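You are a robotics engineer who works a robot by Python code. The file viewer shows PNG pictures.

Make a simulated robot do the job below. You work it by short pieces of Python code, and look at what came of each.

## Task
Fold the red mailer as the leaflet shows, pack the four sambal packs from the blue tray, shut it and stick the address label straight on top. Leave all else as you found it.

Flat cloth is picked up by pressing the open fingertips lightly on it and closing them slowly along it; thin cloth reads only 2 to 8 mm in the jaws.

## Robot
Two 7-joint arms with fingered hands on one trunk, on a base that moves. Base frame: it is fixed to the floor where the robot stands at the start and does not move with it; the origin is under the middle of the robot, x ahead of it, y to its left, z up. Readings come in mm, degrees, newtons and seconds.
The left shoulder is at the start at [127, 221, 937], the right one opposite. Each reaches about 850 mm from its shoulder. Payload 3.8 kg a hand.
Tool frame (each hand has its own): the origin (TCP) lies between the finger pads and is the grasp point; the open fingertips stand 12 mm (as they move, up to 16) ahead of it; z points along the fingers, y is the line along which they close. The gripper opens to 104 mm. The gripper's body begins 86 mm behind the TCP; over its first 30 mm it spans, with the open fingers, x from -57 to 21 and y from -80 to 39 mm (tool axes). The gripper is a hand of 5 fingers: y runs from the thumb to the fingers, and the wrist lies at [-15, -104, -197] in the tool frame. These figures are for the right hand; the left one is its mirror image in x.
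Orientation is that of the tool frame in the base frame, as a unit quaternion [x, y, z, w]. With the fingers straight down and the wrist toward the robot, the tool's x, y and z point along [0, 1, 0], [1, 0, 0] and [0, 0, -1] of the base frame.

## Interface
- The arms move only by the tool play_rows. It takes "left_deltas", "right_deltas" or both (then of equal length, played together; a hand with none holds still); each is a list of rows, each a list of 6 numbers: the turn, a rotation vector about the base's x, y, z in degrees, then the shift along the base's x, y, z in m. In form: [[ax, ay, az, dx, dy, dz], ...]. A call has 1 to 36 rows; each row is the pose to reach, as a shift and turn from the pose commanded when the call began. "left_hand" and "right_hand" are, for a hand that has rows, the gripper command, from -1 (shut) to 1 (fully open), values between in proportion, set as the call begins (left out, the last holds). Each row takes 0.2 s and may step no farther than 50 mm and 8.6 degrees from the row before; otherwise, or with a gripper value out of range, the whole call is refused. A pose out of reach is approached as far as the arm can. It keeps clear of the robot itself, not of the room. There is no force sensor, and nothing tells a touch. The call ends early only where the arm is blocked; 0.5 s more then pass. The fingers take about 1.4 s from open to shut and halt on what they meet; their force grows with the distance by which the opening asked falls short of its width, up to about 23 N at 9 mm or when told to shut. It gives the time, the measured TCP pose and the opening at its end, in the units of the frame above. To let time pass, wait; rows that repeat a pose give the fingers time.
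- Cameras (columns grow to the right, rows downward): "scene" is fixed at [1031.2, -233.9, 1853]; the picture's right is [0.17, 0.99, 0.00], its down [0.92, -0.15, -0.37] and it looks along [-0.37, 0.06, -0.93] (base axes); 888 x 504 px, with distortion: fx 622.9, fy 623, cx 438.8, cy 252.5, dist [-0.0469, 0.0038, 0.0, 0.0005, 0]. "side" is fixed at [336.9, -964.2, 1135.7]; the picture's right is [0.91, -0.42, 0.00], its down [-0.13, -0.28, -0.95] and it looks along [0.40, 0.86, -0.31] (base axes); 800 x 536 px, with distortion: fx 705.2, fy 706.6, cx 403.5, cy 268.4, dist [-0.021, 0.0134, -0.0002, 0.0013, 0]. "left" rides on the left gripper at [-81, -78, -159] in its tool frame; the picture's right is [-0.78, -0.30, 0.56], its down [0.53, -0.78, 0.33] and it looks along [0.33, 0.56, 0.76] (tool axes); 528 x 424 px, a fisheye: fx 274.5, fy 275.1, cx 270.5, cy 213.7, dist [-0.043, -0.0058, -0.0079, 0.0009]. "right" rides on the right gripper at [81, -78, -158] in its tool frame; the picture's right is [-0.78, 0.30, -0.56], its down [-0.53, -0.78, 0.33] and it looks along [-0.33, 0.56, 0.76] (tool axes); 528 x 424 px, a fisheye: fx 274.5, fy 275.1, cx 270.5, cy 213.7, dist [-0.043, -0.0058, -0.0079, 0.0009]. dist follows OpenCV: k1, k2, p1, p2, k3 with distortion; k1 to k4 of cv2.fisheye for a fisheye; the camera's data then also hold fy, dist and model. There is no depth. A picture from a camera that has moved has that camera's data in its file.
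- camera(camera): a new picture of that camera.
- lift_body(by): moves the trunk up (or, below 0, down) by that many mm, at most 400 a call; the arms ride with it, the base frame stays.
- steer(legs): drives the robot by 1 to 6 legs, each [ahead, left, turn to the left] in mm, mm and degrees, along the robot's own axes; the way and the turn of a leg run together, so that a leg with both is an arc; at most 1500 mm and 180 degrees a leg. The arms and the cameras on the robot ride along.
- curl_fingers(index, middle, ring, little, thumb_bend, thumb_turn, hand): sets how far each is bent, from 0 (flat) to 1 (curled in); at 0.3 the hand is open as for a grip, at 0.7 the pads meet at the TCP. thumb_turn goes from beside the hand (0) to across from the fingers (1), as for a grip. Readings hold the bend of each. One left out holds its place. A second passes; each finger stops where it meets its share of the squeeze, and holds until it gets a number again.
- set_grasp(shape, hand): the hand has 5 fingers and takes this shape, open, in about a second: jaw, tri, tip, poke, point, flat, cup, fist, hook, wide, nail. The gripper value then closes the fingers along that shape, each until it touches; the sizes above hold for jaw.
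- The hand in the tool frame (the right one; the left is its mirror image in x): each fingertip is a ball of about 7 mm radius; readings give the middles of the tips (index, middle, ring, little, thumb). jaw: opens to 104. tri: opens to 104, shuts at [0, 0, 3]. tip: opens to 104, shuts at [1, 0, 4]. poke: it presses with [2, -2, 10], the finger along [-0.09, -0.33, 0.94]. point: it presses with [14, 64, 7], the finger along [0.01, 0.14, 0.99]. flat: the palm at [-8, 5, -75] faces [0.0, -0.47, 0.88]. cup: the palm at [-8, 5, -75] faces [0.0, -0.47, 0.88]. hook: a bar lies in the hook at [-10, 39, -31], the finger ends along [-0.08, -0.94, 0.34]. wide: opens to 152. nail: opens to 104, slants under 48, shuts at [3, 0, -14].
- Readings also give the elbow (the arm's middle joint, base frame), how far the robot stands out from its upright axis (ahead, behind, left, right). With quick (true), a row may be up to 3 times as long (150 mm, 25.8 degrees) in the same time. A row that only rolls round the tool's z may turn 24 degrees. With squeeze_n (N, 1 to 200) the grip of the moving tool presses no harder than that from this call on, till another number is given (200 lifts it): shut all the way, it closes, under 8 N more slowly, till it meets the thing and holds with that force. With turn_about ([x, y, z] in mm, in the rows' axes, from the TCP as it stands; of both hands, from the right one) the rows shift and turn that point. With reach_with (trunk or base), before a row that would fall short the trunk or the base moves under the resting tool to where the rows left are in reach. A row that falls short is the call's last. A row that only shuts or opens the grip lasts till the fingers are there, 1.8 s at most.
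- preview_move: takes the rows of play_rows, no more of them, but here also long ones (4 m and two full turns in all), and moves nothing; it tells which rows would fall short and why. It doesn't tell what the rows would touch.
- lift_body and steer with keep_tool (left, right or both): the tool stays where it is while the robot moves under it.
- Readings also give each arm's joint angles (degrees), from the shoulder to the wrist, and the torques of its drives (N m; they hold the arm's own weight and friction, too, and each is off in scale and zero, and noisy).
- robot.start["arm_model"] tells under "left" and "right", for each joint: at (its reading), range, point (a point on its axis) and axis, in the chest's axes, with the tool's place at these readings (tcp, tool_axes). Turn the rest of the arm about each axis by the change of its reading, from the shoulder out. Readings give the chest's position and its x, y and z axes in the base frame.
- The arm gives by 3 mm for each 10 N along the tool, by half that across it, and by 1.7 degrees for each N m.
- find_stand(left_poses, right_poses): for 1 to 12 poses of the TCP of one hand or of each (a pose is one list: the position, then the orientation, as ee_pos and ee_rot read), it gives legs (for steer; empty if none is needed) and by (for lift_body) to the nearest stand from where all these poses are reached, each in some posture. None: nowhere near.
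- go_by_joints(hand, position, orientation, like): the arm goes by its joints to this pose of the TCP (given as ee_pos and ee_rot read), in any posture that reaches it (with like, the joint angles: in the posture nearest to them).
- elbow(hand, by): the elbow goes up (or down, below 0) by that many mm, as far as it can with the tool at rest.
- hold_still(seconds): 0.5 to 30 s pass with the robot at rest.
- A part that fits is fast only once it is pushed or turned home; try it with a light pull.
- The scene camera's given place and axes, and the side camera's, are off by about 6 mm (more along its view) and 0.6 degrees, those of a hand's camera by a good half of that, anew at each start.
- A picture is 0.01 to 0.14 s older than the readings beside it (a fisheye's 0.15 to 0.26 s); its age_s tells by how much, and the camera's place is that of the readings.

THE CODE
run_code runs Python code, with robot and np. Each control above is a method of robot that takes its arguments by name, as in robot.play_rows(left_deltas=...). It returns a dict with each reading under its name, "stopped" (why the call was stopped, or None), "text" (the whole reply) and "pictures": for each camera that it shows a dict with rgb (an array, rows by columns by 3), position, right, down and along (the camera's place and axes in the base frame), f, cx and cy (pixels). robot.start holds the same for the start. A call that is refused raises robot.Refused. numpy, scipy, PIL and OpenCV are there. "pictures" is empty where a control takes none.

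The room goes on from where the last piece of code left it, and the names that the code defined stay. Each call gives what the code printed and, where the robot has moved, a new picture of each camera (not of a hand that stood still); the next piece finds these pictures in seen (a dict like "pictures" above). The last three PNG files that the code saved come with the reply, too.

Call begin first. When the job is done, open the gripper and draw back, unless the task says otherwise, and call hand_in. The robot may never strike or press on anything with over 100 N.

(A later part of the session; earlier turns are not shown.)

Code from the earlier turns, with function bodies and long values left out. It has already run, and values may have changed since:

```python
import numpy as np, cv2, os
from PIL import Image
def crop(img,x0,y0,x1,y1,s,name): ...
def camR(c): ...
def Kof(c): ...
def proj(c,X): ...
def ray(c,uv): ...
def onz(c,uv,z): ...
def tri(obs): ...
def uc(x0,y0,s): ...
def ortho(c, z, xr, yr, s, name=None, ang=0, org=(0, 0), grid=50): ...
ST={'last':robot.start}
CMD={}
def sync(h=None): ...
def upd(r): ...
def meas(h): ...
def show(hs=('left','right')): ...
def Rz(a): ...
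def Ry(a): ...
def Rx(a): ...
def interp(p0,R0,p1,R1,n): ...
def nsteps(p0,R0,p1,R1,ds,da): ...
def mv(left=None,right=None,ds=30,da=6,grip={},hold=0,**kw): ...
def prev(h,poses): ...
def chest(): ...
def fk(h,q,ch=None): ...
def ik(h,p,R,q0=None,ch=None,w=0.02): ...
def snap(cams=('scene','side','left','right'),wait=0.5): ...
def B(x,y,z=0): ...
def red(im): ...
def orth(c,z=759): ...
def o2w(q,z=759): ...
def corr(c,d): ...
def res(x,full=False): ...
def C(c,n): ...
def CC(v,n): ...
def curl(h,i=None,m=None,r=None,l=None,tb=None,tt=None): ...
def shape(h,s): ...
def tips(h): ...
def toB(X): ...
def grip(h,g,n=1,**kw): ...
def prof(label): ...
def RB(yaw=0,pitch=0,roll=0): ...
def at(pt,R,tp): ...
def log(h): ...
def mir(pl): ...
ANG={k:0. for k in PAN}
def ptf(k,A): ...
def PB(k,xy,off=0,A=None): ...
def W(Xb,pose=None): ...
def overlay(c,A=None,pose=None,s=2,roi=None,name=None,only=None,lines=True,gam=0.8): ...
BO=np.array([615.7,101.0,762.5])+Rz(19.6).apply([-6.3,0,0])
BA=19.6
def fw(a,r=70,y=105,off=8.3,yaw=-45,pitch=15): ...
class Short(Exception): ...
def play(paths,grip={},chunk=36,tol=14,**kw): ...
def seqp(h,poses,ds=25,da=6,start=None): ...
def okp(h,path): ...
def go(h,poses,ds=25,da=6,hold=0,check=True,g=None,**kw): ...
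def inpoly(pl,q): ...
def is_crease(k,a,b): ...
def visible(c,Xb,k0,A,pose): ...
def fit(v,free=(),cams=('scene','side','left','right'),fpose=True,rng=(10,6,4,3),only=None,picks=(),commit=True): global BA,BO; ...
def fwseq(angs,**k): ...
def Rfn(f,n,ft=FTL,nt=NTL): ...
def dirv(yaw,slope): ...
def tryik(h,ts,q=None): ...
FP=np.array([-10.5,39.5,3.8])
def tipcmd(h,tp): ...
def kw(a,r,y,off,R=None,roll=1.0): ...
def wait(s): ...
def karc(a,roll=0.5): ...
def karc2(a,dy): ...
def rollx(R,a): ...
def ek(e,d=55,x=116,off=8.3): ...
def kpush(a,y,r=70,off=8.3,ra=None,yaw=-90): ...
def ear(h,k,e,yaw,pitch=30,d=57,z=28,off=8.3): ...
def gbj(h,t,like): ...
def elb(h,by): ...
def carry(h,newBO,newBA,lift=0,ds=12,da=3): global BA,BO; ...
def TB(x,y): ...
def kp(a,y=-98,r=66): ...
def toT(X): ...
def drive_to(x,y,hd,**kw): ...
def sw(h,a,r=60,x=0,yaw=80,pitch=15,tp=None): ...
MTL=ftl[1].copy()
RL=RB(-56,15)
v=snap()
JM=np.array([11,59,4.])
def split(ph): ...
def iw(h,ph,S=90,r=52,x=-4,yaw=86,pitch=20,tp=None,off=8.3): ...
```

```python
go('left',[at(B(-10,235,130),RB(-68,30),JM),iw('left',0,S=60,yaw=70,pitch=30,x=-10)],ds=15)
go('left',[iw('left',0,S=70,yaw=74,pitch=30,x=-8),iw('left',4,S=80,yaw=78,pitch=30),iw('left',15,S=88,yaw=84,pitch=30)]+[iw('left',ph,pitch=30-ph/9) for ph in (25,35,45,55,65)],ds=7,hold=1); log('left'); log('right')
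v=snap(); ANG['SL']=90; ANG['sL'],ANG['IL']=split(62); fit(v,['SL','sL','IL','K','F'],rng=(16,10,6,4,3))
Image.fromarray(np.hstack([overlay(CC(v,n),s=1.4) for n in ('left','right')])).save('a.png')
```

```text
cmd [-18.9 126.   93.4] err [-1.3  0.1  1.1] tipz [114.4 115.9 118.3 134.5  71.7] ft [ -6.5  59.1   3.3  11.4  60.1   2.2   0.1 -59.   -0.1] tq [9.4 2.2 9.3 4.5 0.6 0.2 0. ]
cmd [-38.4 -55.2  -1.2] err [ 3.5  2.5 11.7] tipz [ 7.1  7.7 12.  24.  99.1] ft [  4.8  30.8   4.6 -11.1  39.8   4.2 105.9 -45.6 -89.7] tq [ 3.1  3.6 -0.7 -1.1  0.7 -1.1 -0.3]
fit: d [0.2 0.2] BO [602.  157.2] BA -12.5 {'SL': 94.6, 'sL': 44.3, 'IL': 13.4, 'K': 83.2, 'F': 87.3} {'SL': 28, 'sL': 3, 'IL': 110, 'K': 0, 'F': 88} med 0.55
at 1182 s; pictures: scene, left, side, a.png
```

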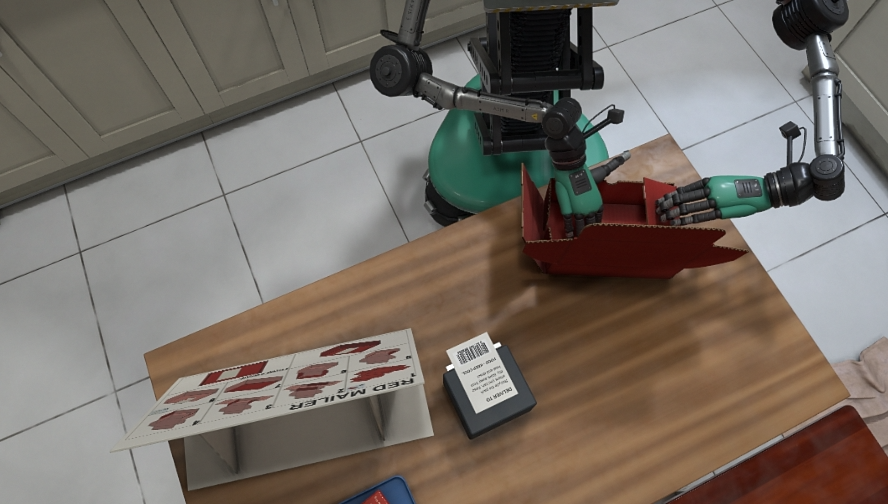

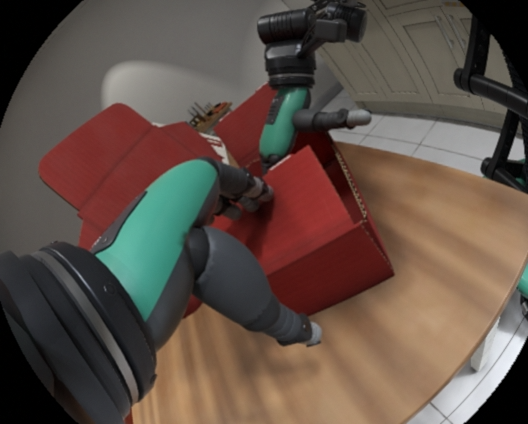

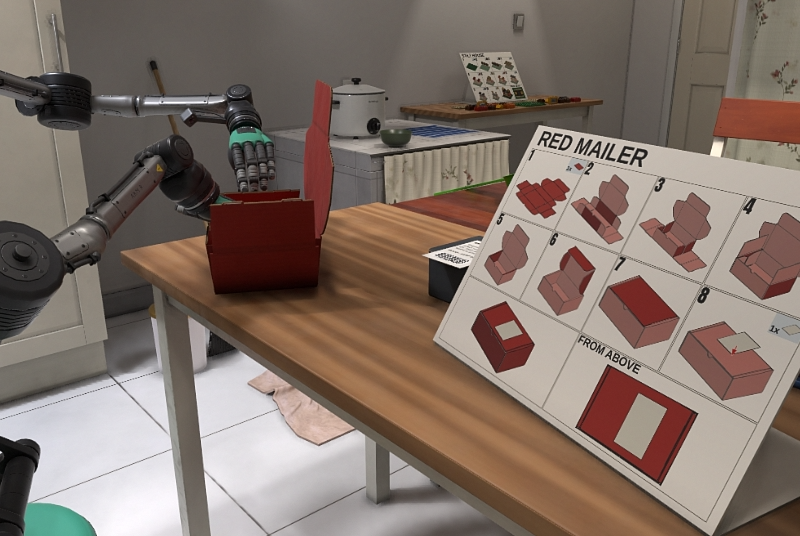

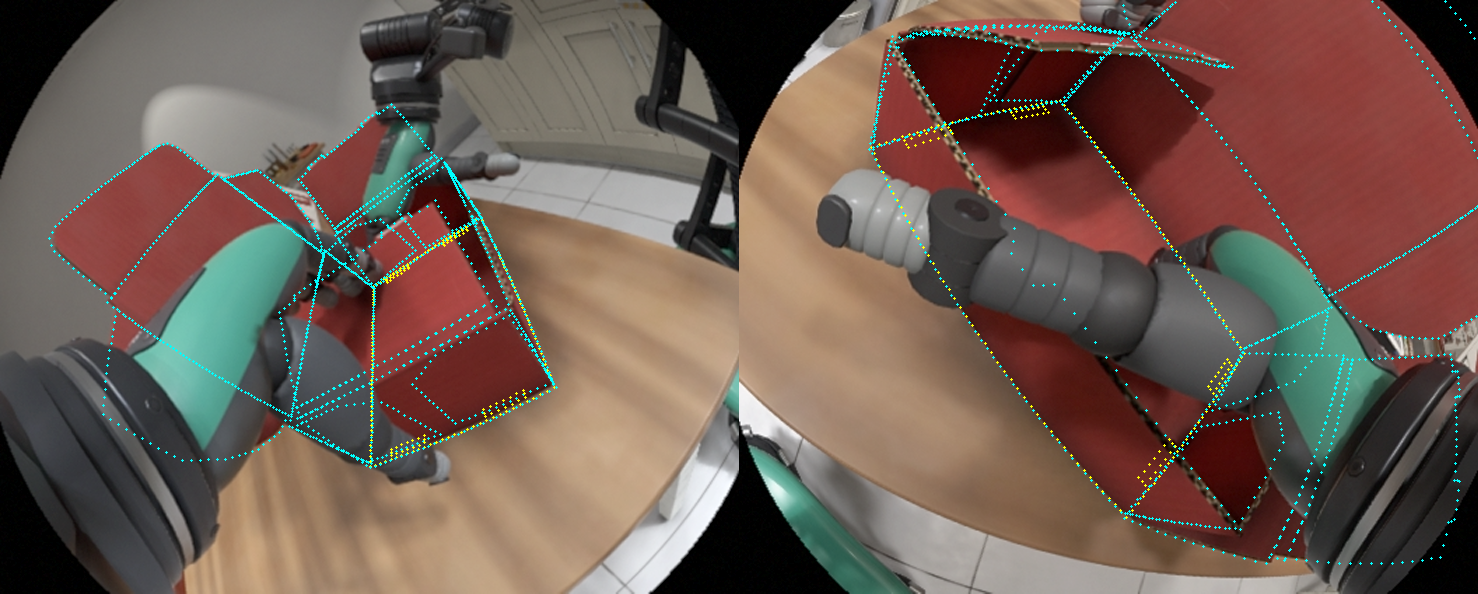

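```python
go('left',[iw('left',ph,pitch=30-ph/9) for ph in (75,85,95,105,115)],ds=7,hold=1); log('left'); log('right')
v=snap(); ANG['SL']=88; ANG['sL'],ANG['IL']=split(113); fit(v,['SL','sL','IL','K','F'],rng=(16,10,6,4,3))
Image.fromarray(np.hstack([overlay(CC(v,n),s=1.4) for n in ('left','right')])).save('a.png')
overlay(CC(v,'left'),s=5,roi=(260,130,420,300),lines=False,name='b.png')
```

```text
cmd [-19.  118.4  52.6] err [-1.  -2.8  2.2] tipz [70.3 68.8 73.6 90.7 36.9] ft [ -6.2  58.3   2.4  11.   58.7   4.1   0.1 -59.   -0.1] tq [9.5 3.2 8.6 3.1 0.3 0.1 0. ]
cmd [-38.6 -55.4  -1.2] err [ 3.4  2.4 11.7] tipz [ 7.1  7.7 12.  24.  99.1] ft [  4.8  30.8   4.6 -11.1  39.8   4.2 105.9 -45.6 -89.7] tq [ 3.2  3.8 -0.4 -1.1  0.7 -1.2 -0.3]
fit: d [-1.  0.] BO [601.  157.4] BA -12.3 {'SL': 92.2, 'sL': 89.3, 'IL': 15.7, 'K': 84.4, 'F': 88.0} {'SL': 32, 'sL': 1, 'IL': 72, 'K': 0, 'F': 92} med 0.50
at 1187 s; pictures: scene, left, side, a.png, b.png
```

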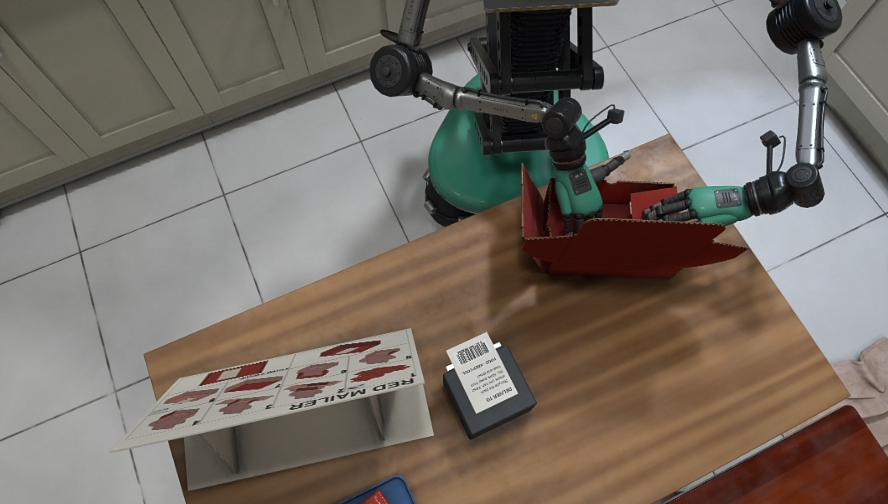

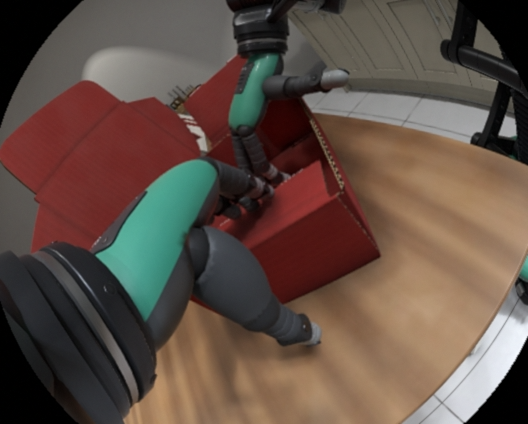

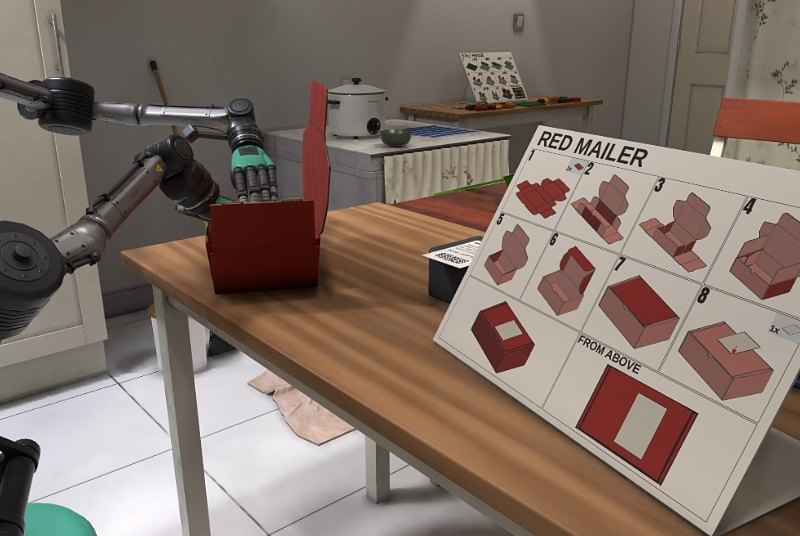

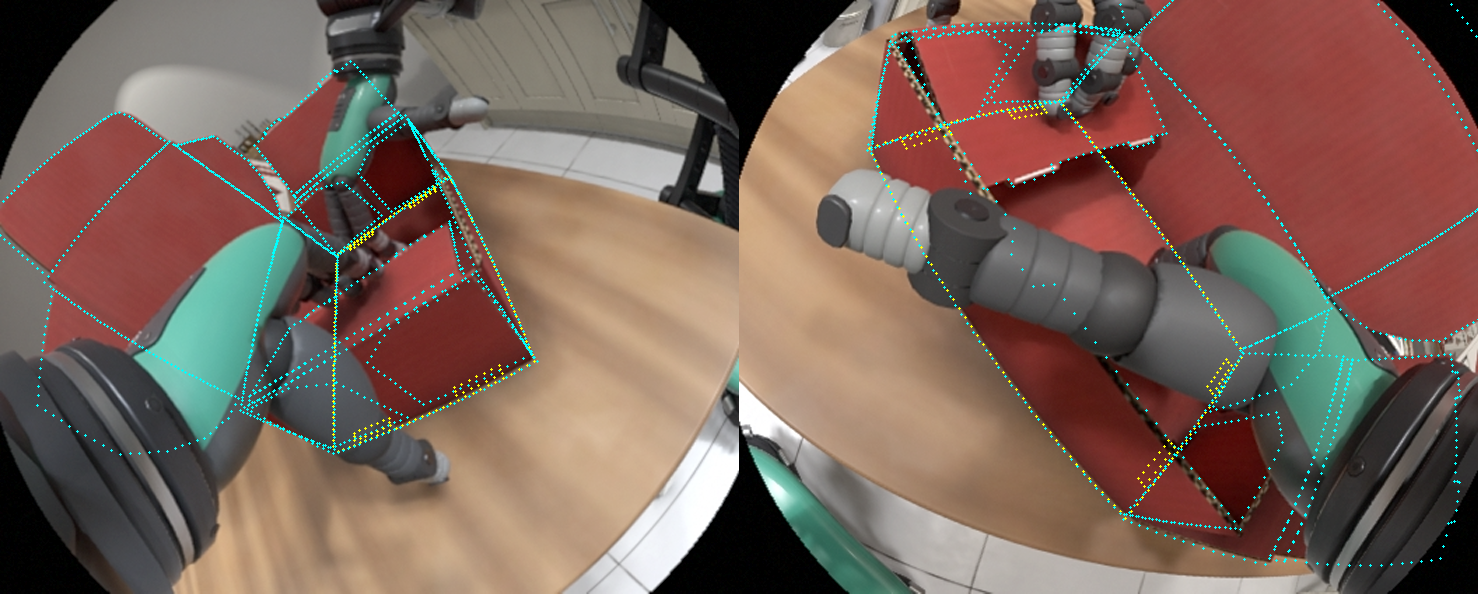

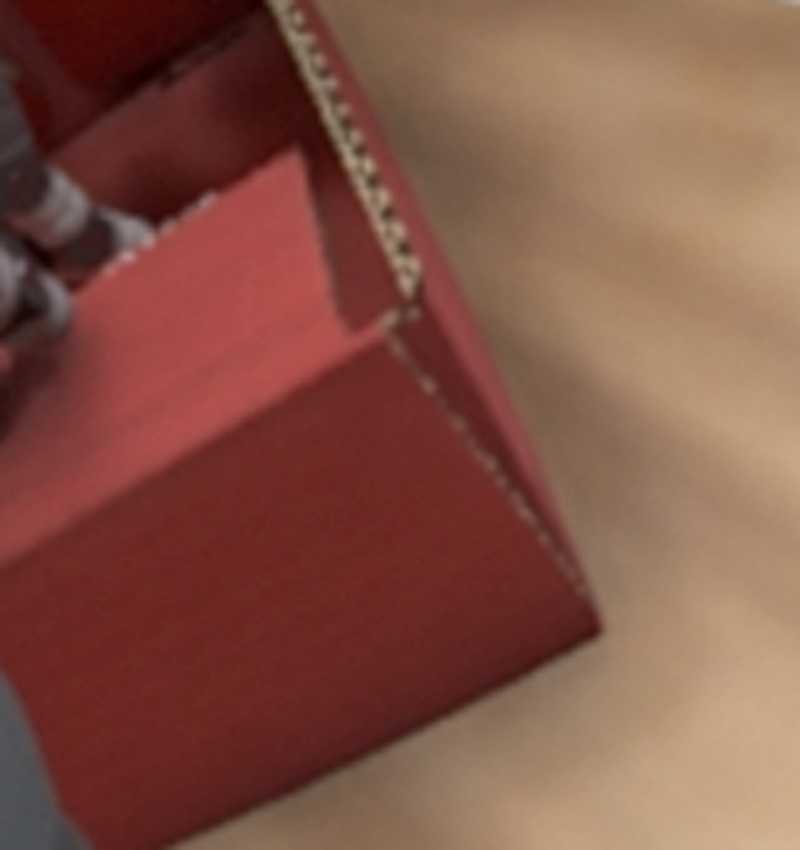

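```python
def roll_step(h,psi,pitch,yT=126.5,r=52,x=-6,yaw=88,g=None):
    sg=1 if h=='left' else -1; s_,c_=np.sin(np.radians(psi)),np.cos(np.radians(psi))
    Fy=111.5-r*c_-8.3*s_; Fz=77.3-r*s_+8.3*c_
    w=(yT-Fy)/np.cos(np.radians(pitch)) if g is None else 67+52*g
    t=at(B(x,sg*Fy,Fz),RB(-sg*yaw,pitch),[sg*11,w/2,4])
    return t,float(np.clip((w-67)/52,-1,1))
def rstep(h,psi,pitch,n=2,**k):
    t,g=roll_step(h,psi,pitch,**k); play({h:interp(*CMD[h],*t,n)+[t]},{h:g})
    print(psi,'g%.2f'%g,'w',ST['last'][h+'_gripper_width'],'tips',toB(tips(h))[[0,1,2,4]][:,1:].ravel(),'err',Rz(-BA).apply(meas(h)[0]-CMD[h][0]))
for g in (.75,.5,.3): rstep('left',25,16,g=g)
for psi,pt in ((28,15),(38,10),(48,6),(58,3)): rstep('left',psi,pt)
v=snap(); ANG['SL']=90; ANG['sL'],ANG['IL']=90,56; fit(v,['SL','sL','IL','K','F'],rng=(12,8,6,4,3))
Image.fromarray(np.hstack([overlay(CC(v,'left'),s=3,roi=(230,110,430,330),lines=False),overlay(CC(v,'right'),s=3,roi=(70,0,350,220),lines=False)])).save('a.png')
```

```text
25 g0.75 w 93.0 tips [ 64.1  62.8  57.6  66.6  64.   68.3 153.8  37.4] err [ 0.8 -0.1  2.2]
25 g0.50 w 82.2 tips [ 58.3  62.6  55.6  65.3  60.8  69.  142.3  39.9] err [-0.  -0.9  1.7]
25 g0.30 w 68.6 tips [ 55.9  63.9  55.8  64.5  60.3  68.2 132.2  42.8] err [ 1.  -0.6  0.4]
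28 g0.00 w 60.3 tips [ 55.8  62.6  54.9  62.4  61.4  66.3 125.7  44.9] err [0.6 1.  0.8]
38 g-0.10 w 53.8 tips [ 59.1  54.4  59.1  54.   64.8  57.1 125.2  42.8] err [-0.   0.7  0.9]
48 g-0.21 w 39.2 tips [ 73.4  47.   72.7  48.4  76.1  51.  124.   44.2] err [-0.5  4.3  3.3]
58 g-0.33 w 38.2 tips [ 79.1  43.1  76.7  42.8  79.8  45.1 124.   41.1] err [0.3 3.8 4.1]
fit: d [ 0.3 -0.6] BO [601.1 156.8] BA -12.3 {'SL': 91.1, 'sL': 112.2, 'IL': 28.7, 'K': 85.4, 'F': 88.5} {'SL': 40, 'sL': 1, 'IL': 59, 'K': 0, 'F': 89} med 0.48
at 1197 s; pictures: scene, left, side, a.png
```

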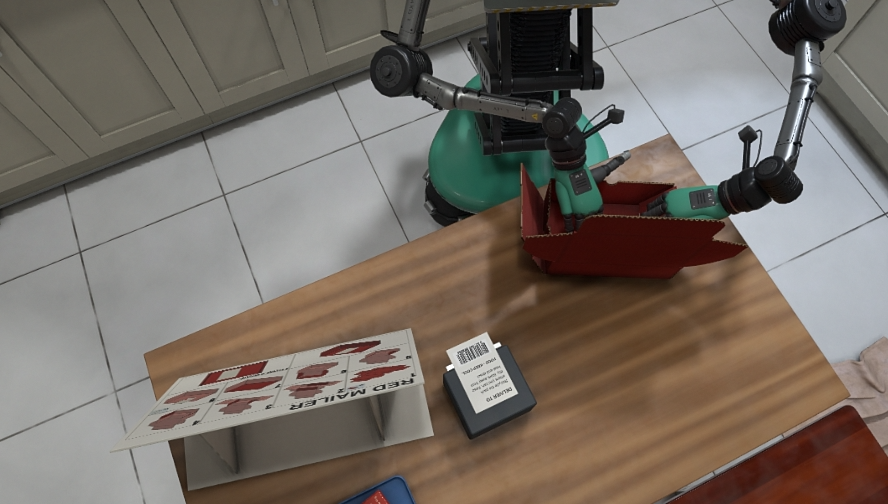

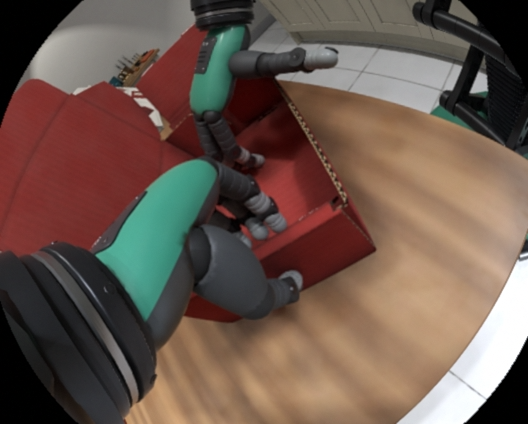

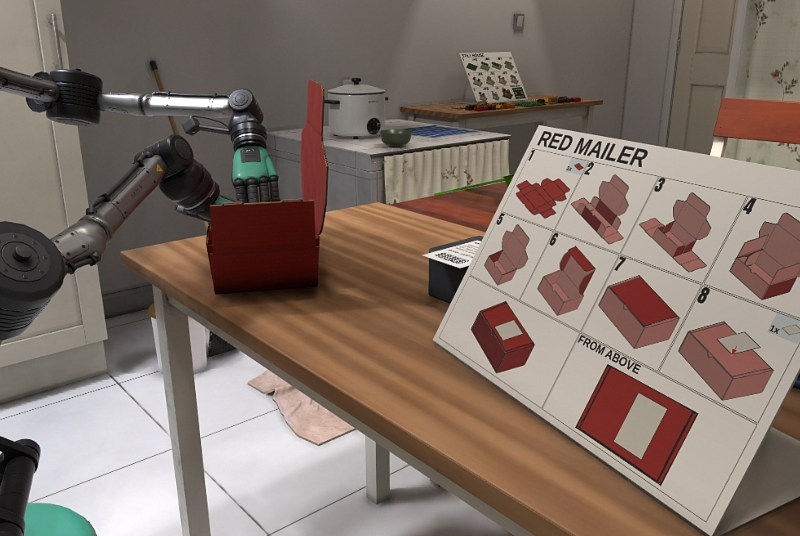

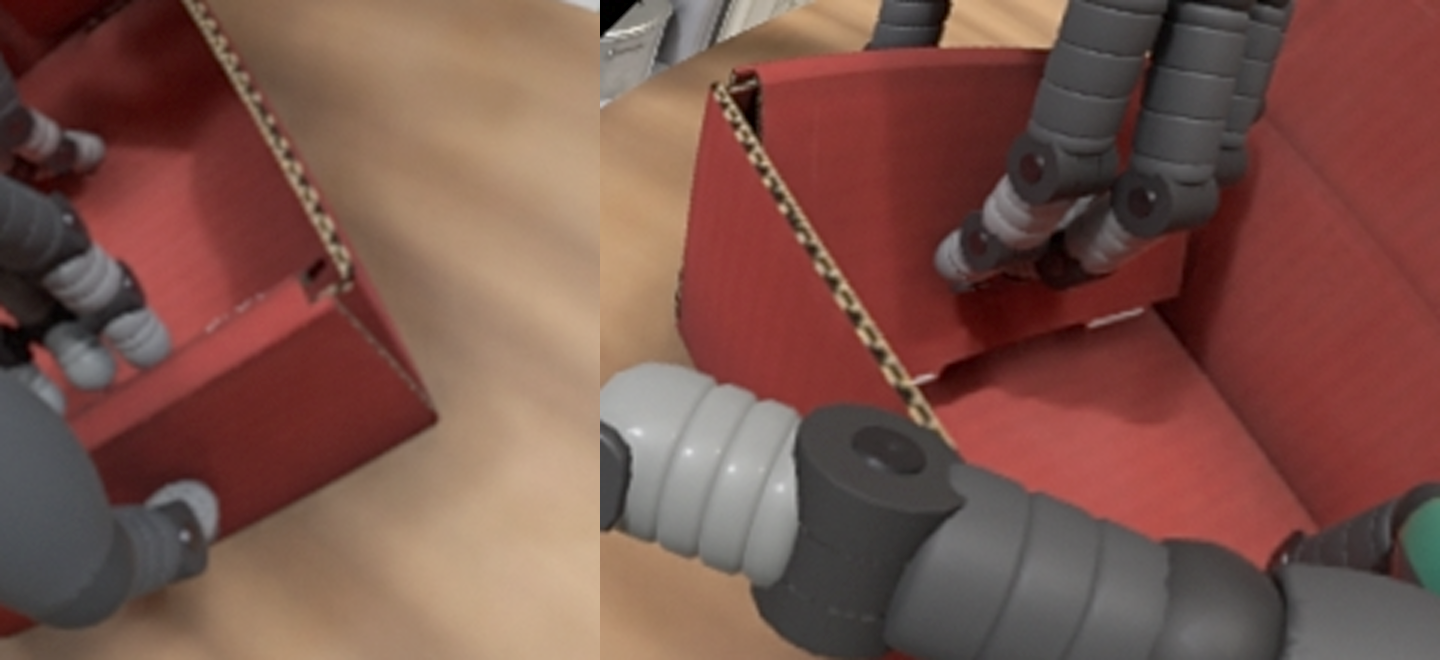

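```python
for psi,pt in ((66,2),(74,0),(82,0)): rstep('left',psi,pt,r=47,yT=125)
v=snap(); ANG['SL']=90; ANG['sL'],ANG['IL']=100,68; fit(v,['SL','sL','IL','K','F'],rng=(12,8,6,4,3))
Image.fromarray(np.hstack([overlay(CC(v,'left'),s=3,roi=(230,110,430,330),lines=False),overlay(CC(v,'right'),s=3,roi=(70,0,350,220),lines=False)])).save('a.png')
```

```text
66 g-0.51 w 28.6 tips [ 90.   40.9  88.   40.6  88.6  43.6 121.5  40.7] err [-0.2  4.8  1.2]
74 g-0.63 w 24.6 tips [ 90.2  39.5  89.6  40.8  90.2  42.2 121.6  40.6] err [-0.2  2.   4. ]
82 g-0.74 w 23.0 tips [ 91.3  40.7  90.7  42.   91.3  43.5 121.1  41.4] err [-0.2  0.   7.6]
fit: d [ 0.6 -1.2] BO [601.5 155.5] BA -12.5 {'SL': 90.9, 'sL': 94.0, 'IL': 66.8, 'K': 85.6, 'F': 87.9} {'SL': 39, 'sL': 3, 'IL': 40, 'K': 0, 'F': 90} med 0.53
at 1201 s; pictures: scene, left, side, a.png
```

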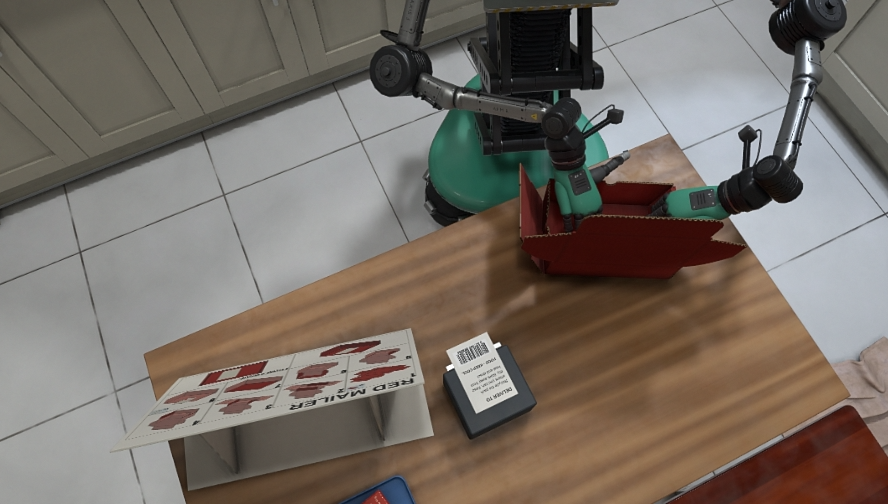

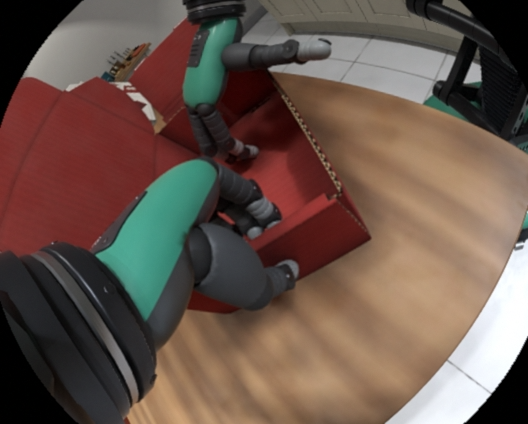

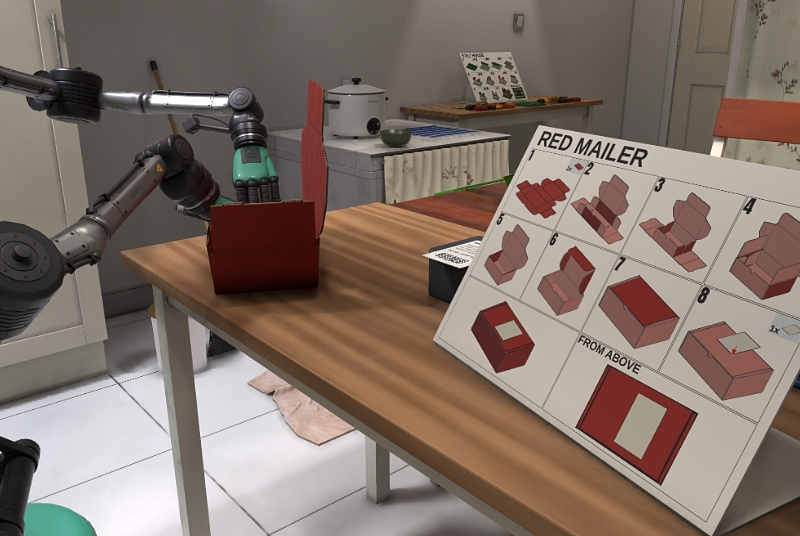

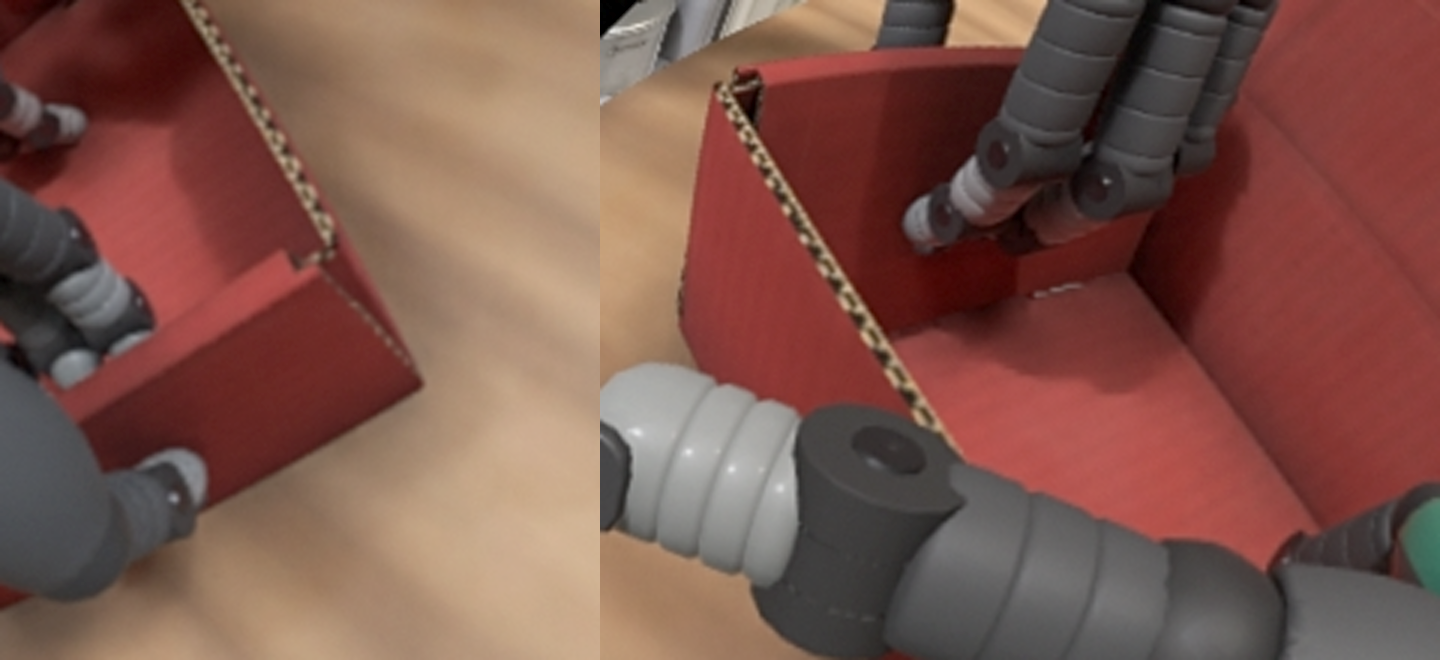

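```python
def st(h):
    print('w',ST['last'][h+'_gripper_width'],'tips',toB(tips(h))[[0,1,2,4]][:,1:].ravel(),'err',Rz(-BA).apply(meas(h)[0]-CMD[h][0]))
def nud(h,d,g=None,n=2,R=None,**kw):
    p,R0=CMD[h]; t=(p+Rz(BA).apply(d),R or R0); play({h:interp(p,R0,*t,n)+[t]},{} if g is None else {h:g},**kw); st(h)
nud('left',[0,0,6]); nud('left',[0,0,4]); nud('left',[0,2,3],g=-.9)
v=snap(); ANG['sL'],ANG['IL']=88,82; fit(v,['SL','sL','IL','K','F'],rng=(12,8,6,4,3))
Image.fromarray(np.hstack([overlay(CC(v,'left'),s=3,roi=(230,110,430,330),lines=False),overlay(CC(v,'right'),s=3,roi=(70,0,350,220),lines=False)])).save('a.png')
```

```text
w 20.8 tips [ 93.5  40.7  92.9  42.   94.8  44.1 123.2  41.6] err [0.2 1.  1.7]
w 19.9 tips [ 94.5  39.5  94.8  42.8  95.7  44.6 125.   42.5] err [-1.2  2.1 -1.8]
w 18.5 tips [ 95.6  42.2  96.4  44.9  97.3  47.7 124.6  44.4] err [-0.7  0.6 -2.6]
fit: d [ 0.5 -0.8] BO [601.8 154.6] BA -12.7 {'SL': 90.5, 'sL': 90.2, 'IL': 74.8, 'K': 85.7, 'F': 87.8} {'SL': 38, 'sL': 3, 'IL': 39, 'K': 0, 'F': 92} med 0.54
at 1204 s; pictures: scene, left, side, a.png
```

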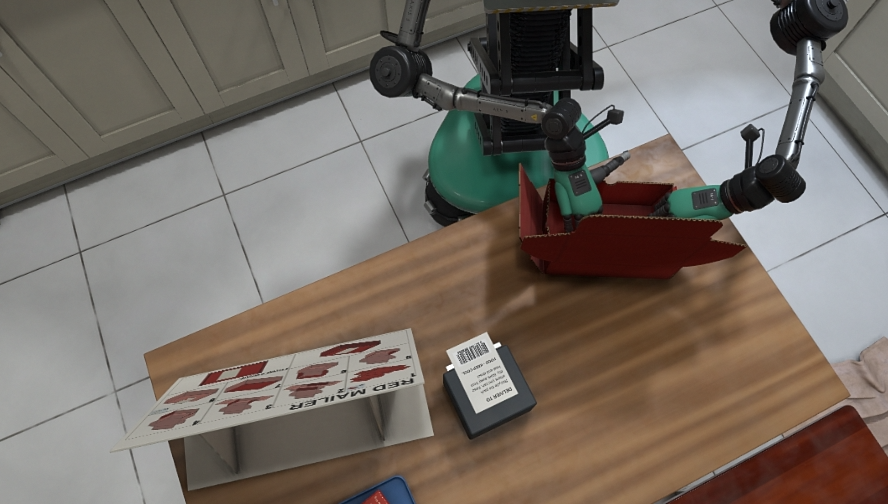

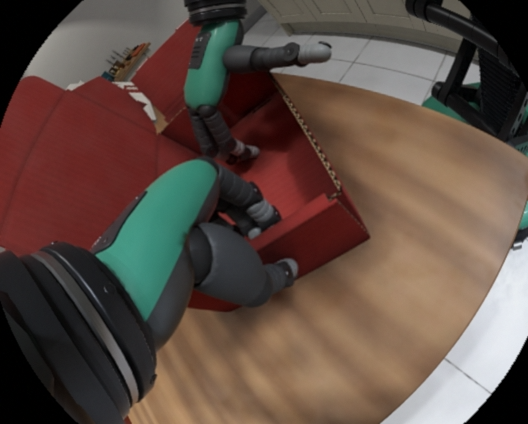

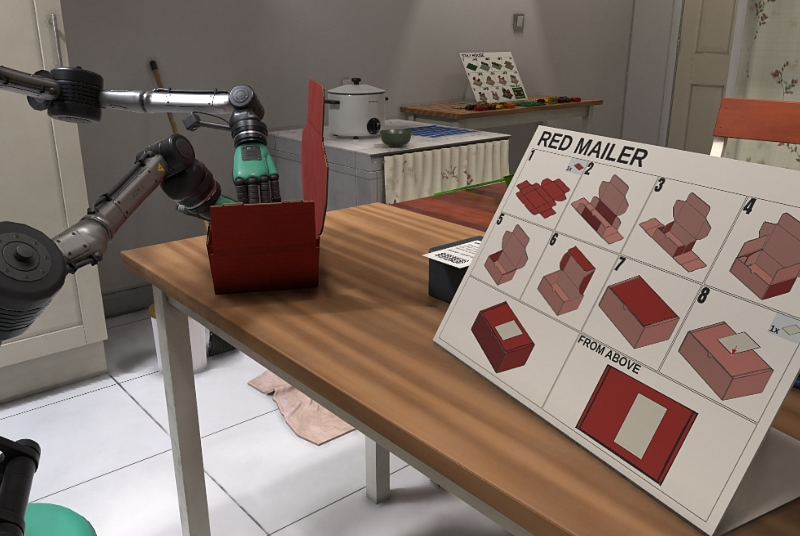

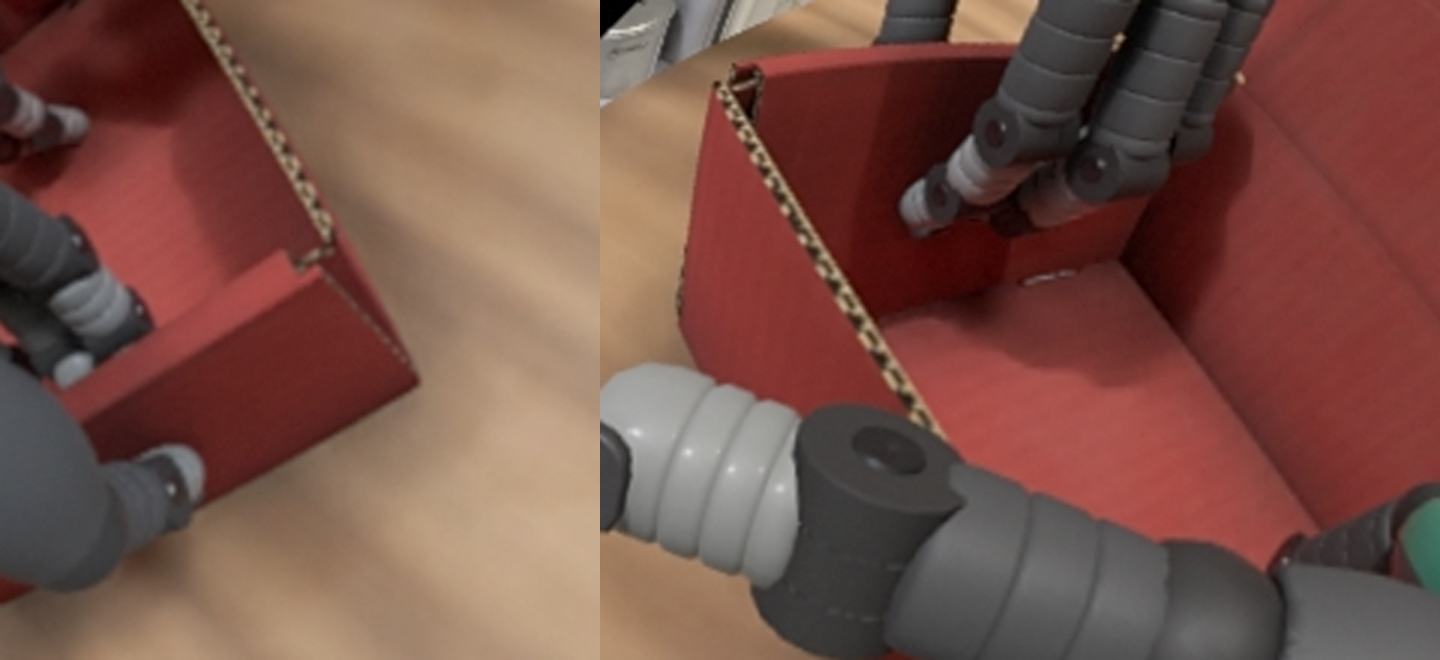

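```python
nud('left',[0,0,-2],g=-1,n=3)
nud('left',[0,0,0],R=RB(-88,8),n=3)
nud('left',[0,1,0],R=RB(-88,14),n=3)
v=snap(); ANG['sL'],ANG['IL']=88,86; fit(v,['SL','sL','IL','K','F'],rng=(12,8,6,4,3))
Image.fromarray(np.hstack([overlay(CC(v,'left'),s=3,roi=(230,110,430,330),lines=False),overlay(CC(v,'right'),s=3,roi=(70,0,350,220),lines=False)])).save('a.png')
```

```text
w 17.6 tips [ 97.7  42.7  97.9  44.1  99.6  46.4 125.5  43.6] err [-1.1  0.8 -1.4]
w 16.3 tips [101.2  43.8 100.1  45.4 102.   47.6 125.7  40.9] err [-0.5  3.1 -2.4]
w 15.3 tips [102.8  45.  102.7  45.8 103.5  48.9 125.5  40.4] err [-0.5  3.1 -2.6]
fit: d [-0.2  0.7] BO [601.8 155.3] BA -12.6 {'SL': 91.5, 'sL': 217.4, 'IL': -53.2, 'K': 85.5, 'F': 87.9} {'SL': 44, 'sL': 2, 'IL': 28, 'K': 0, 'F': 92} med 0.54
at 1208 s; pictures: scene, left, side, a.png
```

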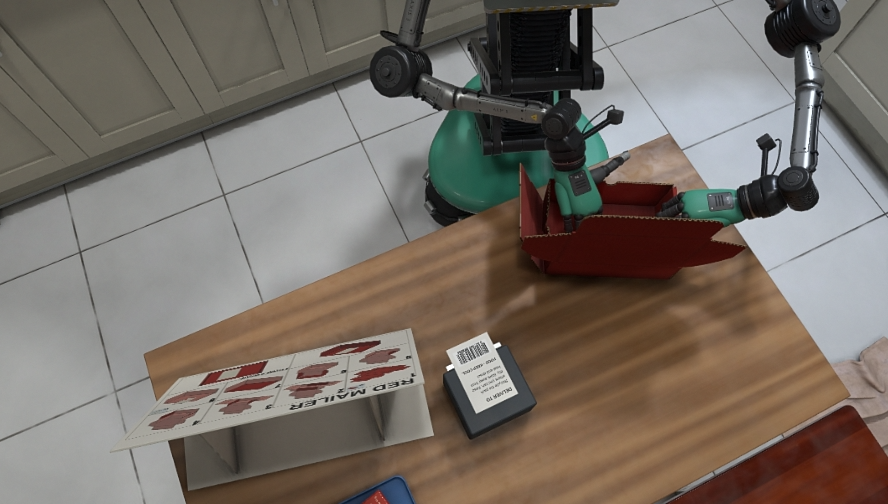

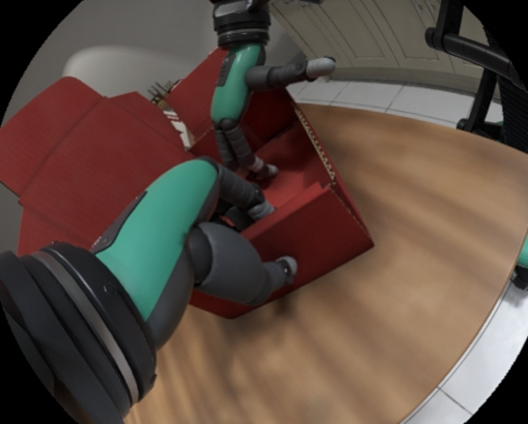

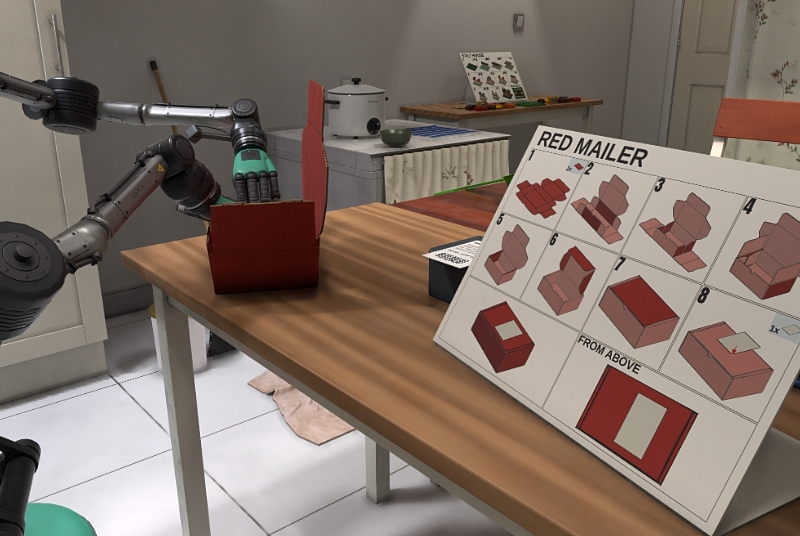

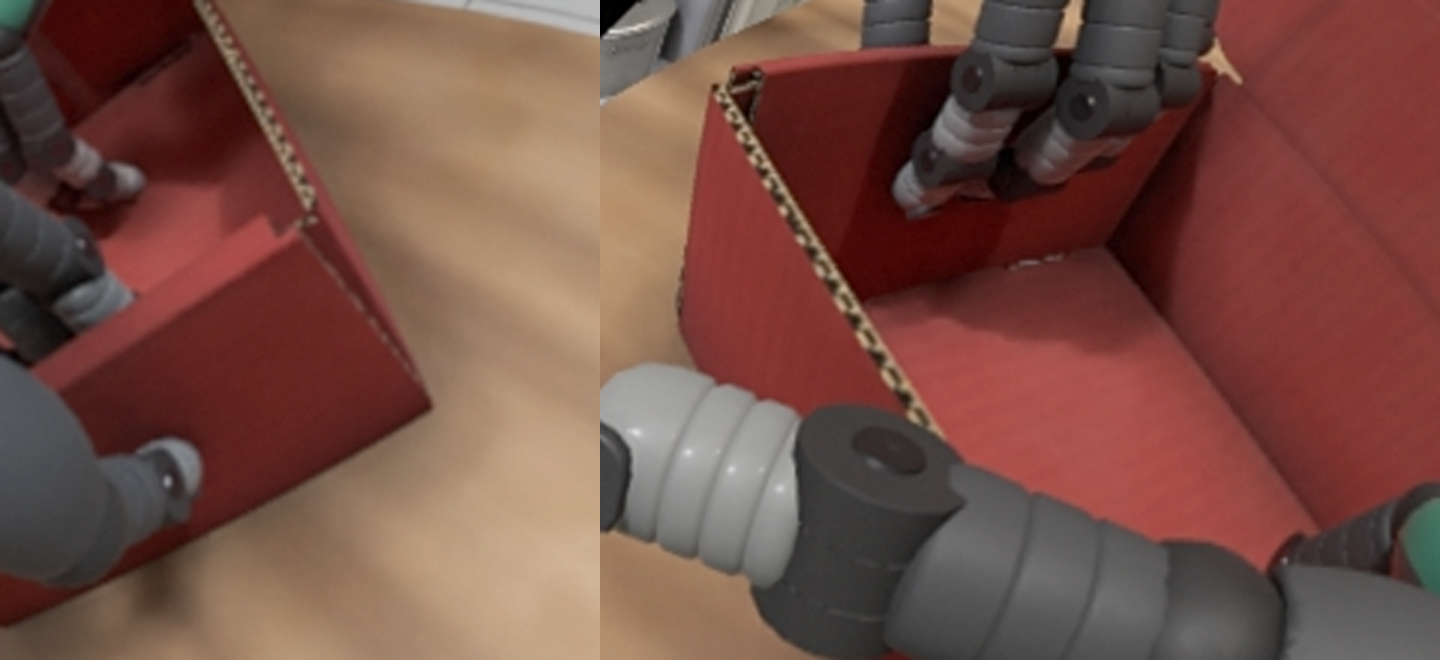

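```python
ANG['sL'],ANG['IL']=90,90; ANG['SL']=90
c=CC(v,'right')
print(toB(onz(c,[(215,87.3),(205,89),(224,85),(239,82),(160,100)],BO[2]+1)))
a=overlay(c,s=8,roi=(150,60,260,115),only=['base']); b=overlay(c,s=8,roi=(150,60,260,115),lines=False,gam=.6)
Image.fromarray(np.vstack([a,b])).save('a.png')
```

```text
[[ 39.2  98.6   1. ]
 [ 26.8  99.1   1. ]
 [ 51.8  99.2   1. ]
 [ 74.   99.6   1. ]
 [-22.8  99.4   1. ]]
at 1208 s; pictures: a.png
```

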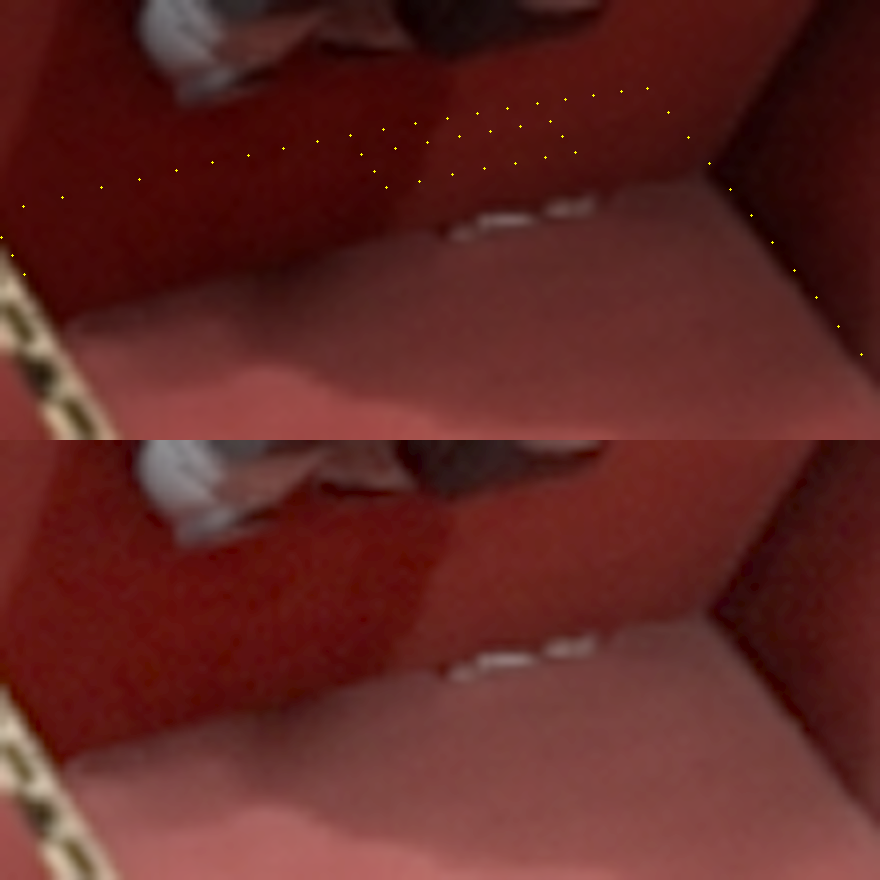

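```python
def pic2(h='left'):
    v=snap(); o='right' if h=='left' else 'left'
    roi=(70,0,350,220) if o=='right' else (191,0,471,220)
    Image.fromarray(np.hstack([overlay(CC(v,h),s=3,roi=(230,110,430,330) if h=='left' else (111,110,311,330),lines=False),overlay(CC(v,o),s=3,roi=roi,only=['base'])])).save('a.png'); return v
t=(B(-17,102,44),RB(-88,3)); play({'left':interp(*CMD['left'],*t,4)+[t]},{'left':-0.3}); st('left')
t=(B(-17,100,21),RB(-88,0)); play({'left':interp(*CMD['left'],*t,5)+[t]},{'left':-0.25}); st('left')
v=pic2()
```

```text
w 36.2 tips [ 76.4  40.4  76.2  40.8  77.8  44.  128.8  39.4] err [0.5 0.3 0. ]
w 38.8 tips [ 70.9  17.3  72.7  16.6  72.7  18.8 126.5  17.7] err [-1.1 -1.4  0.1]
at 1212 s; pictures: scene, left, side, a.png
```

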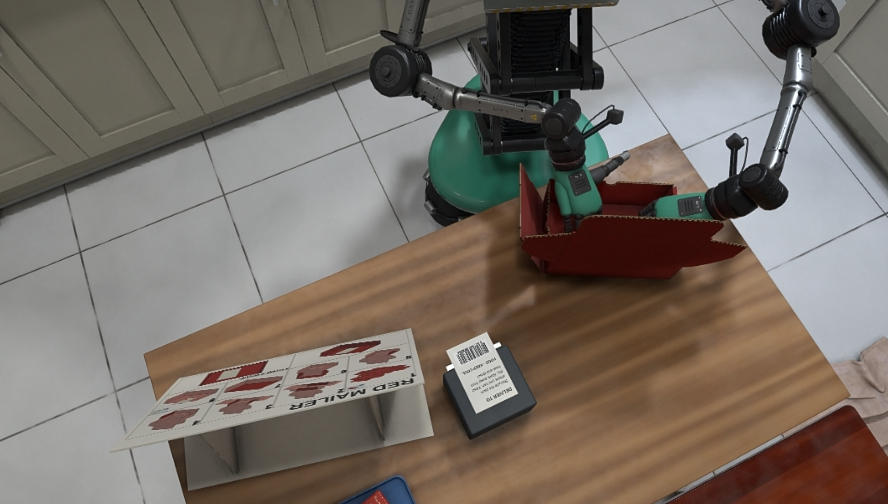

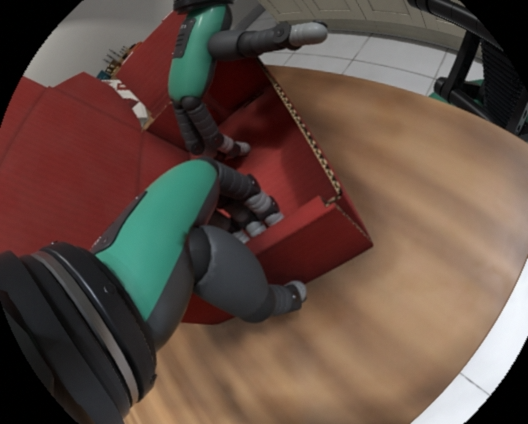

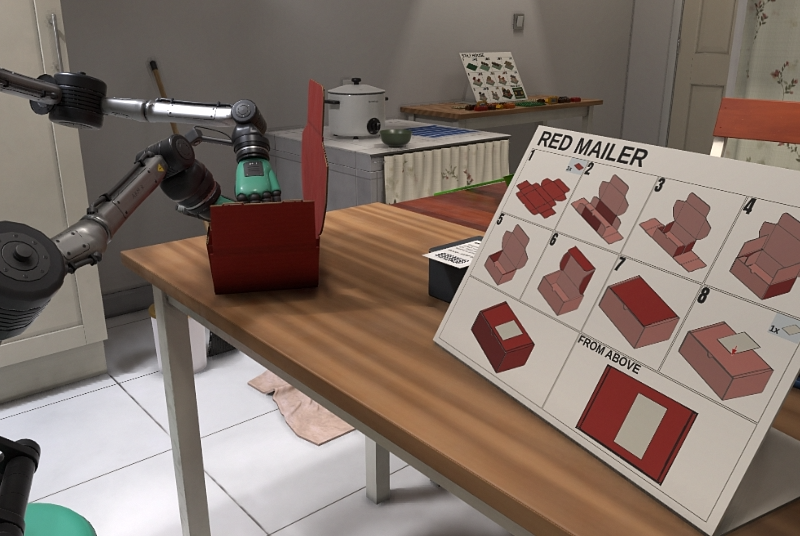

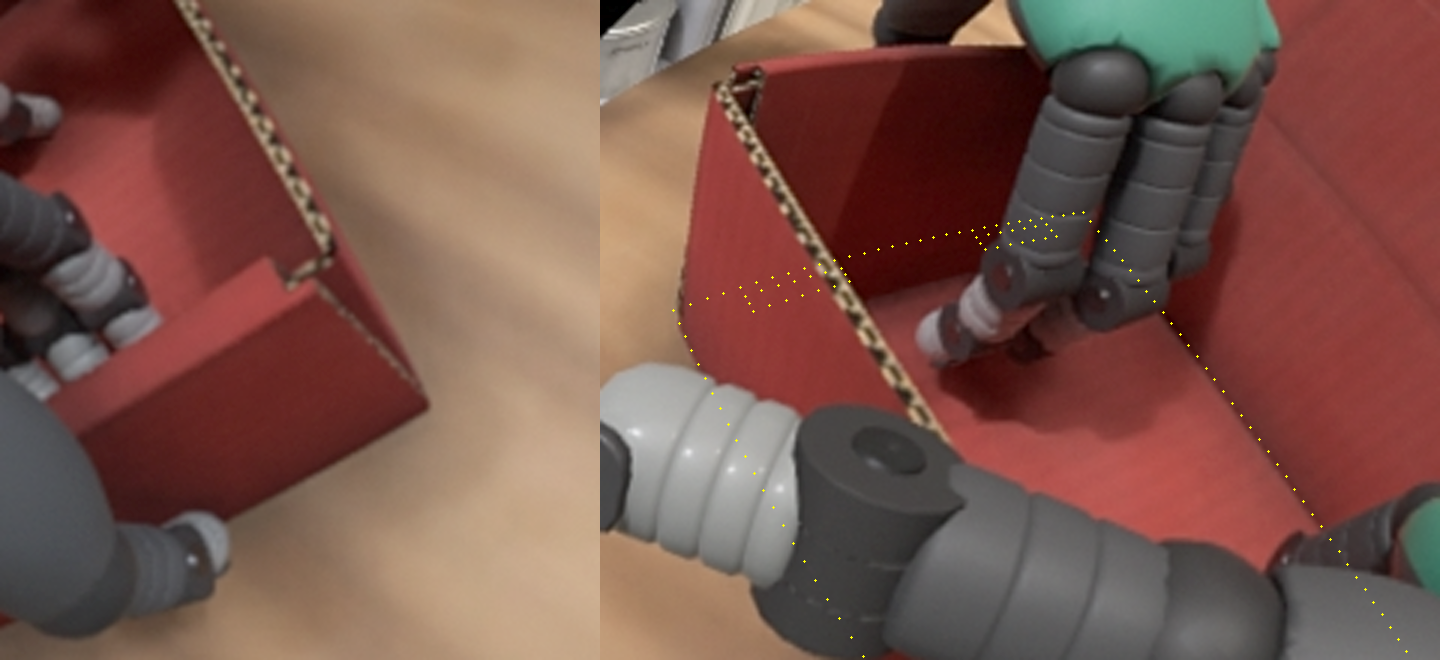

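```python
nud('left',[0,9,0],g=-.6,n=3)
nud('left',[0,3,1],g=-1,n=4)
nud('left',[0,2,2],R=RB(-88,5),n=3)
v=pic2()
```

```text
w 23.2 tips [ 94.6  18.6  93.9  19.   93.6  20.1 126.2  19.5] err [-0.5  1.6  0.3]
w 10.9 tips [104.7  19.2 105.2  20.  104.4  22.5 124.6  20.3] err [-0.7  2.6 -0.2]
w 10.0 tips [106.1  20.2 105.5  20.3 105.   24.1 125.   19.9] err [-0.6  1.2 -1.7]
at 1216 s; pictures: scene, left, side, a.png
```

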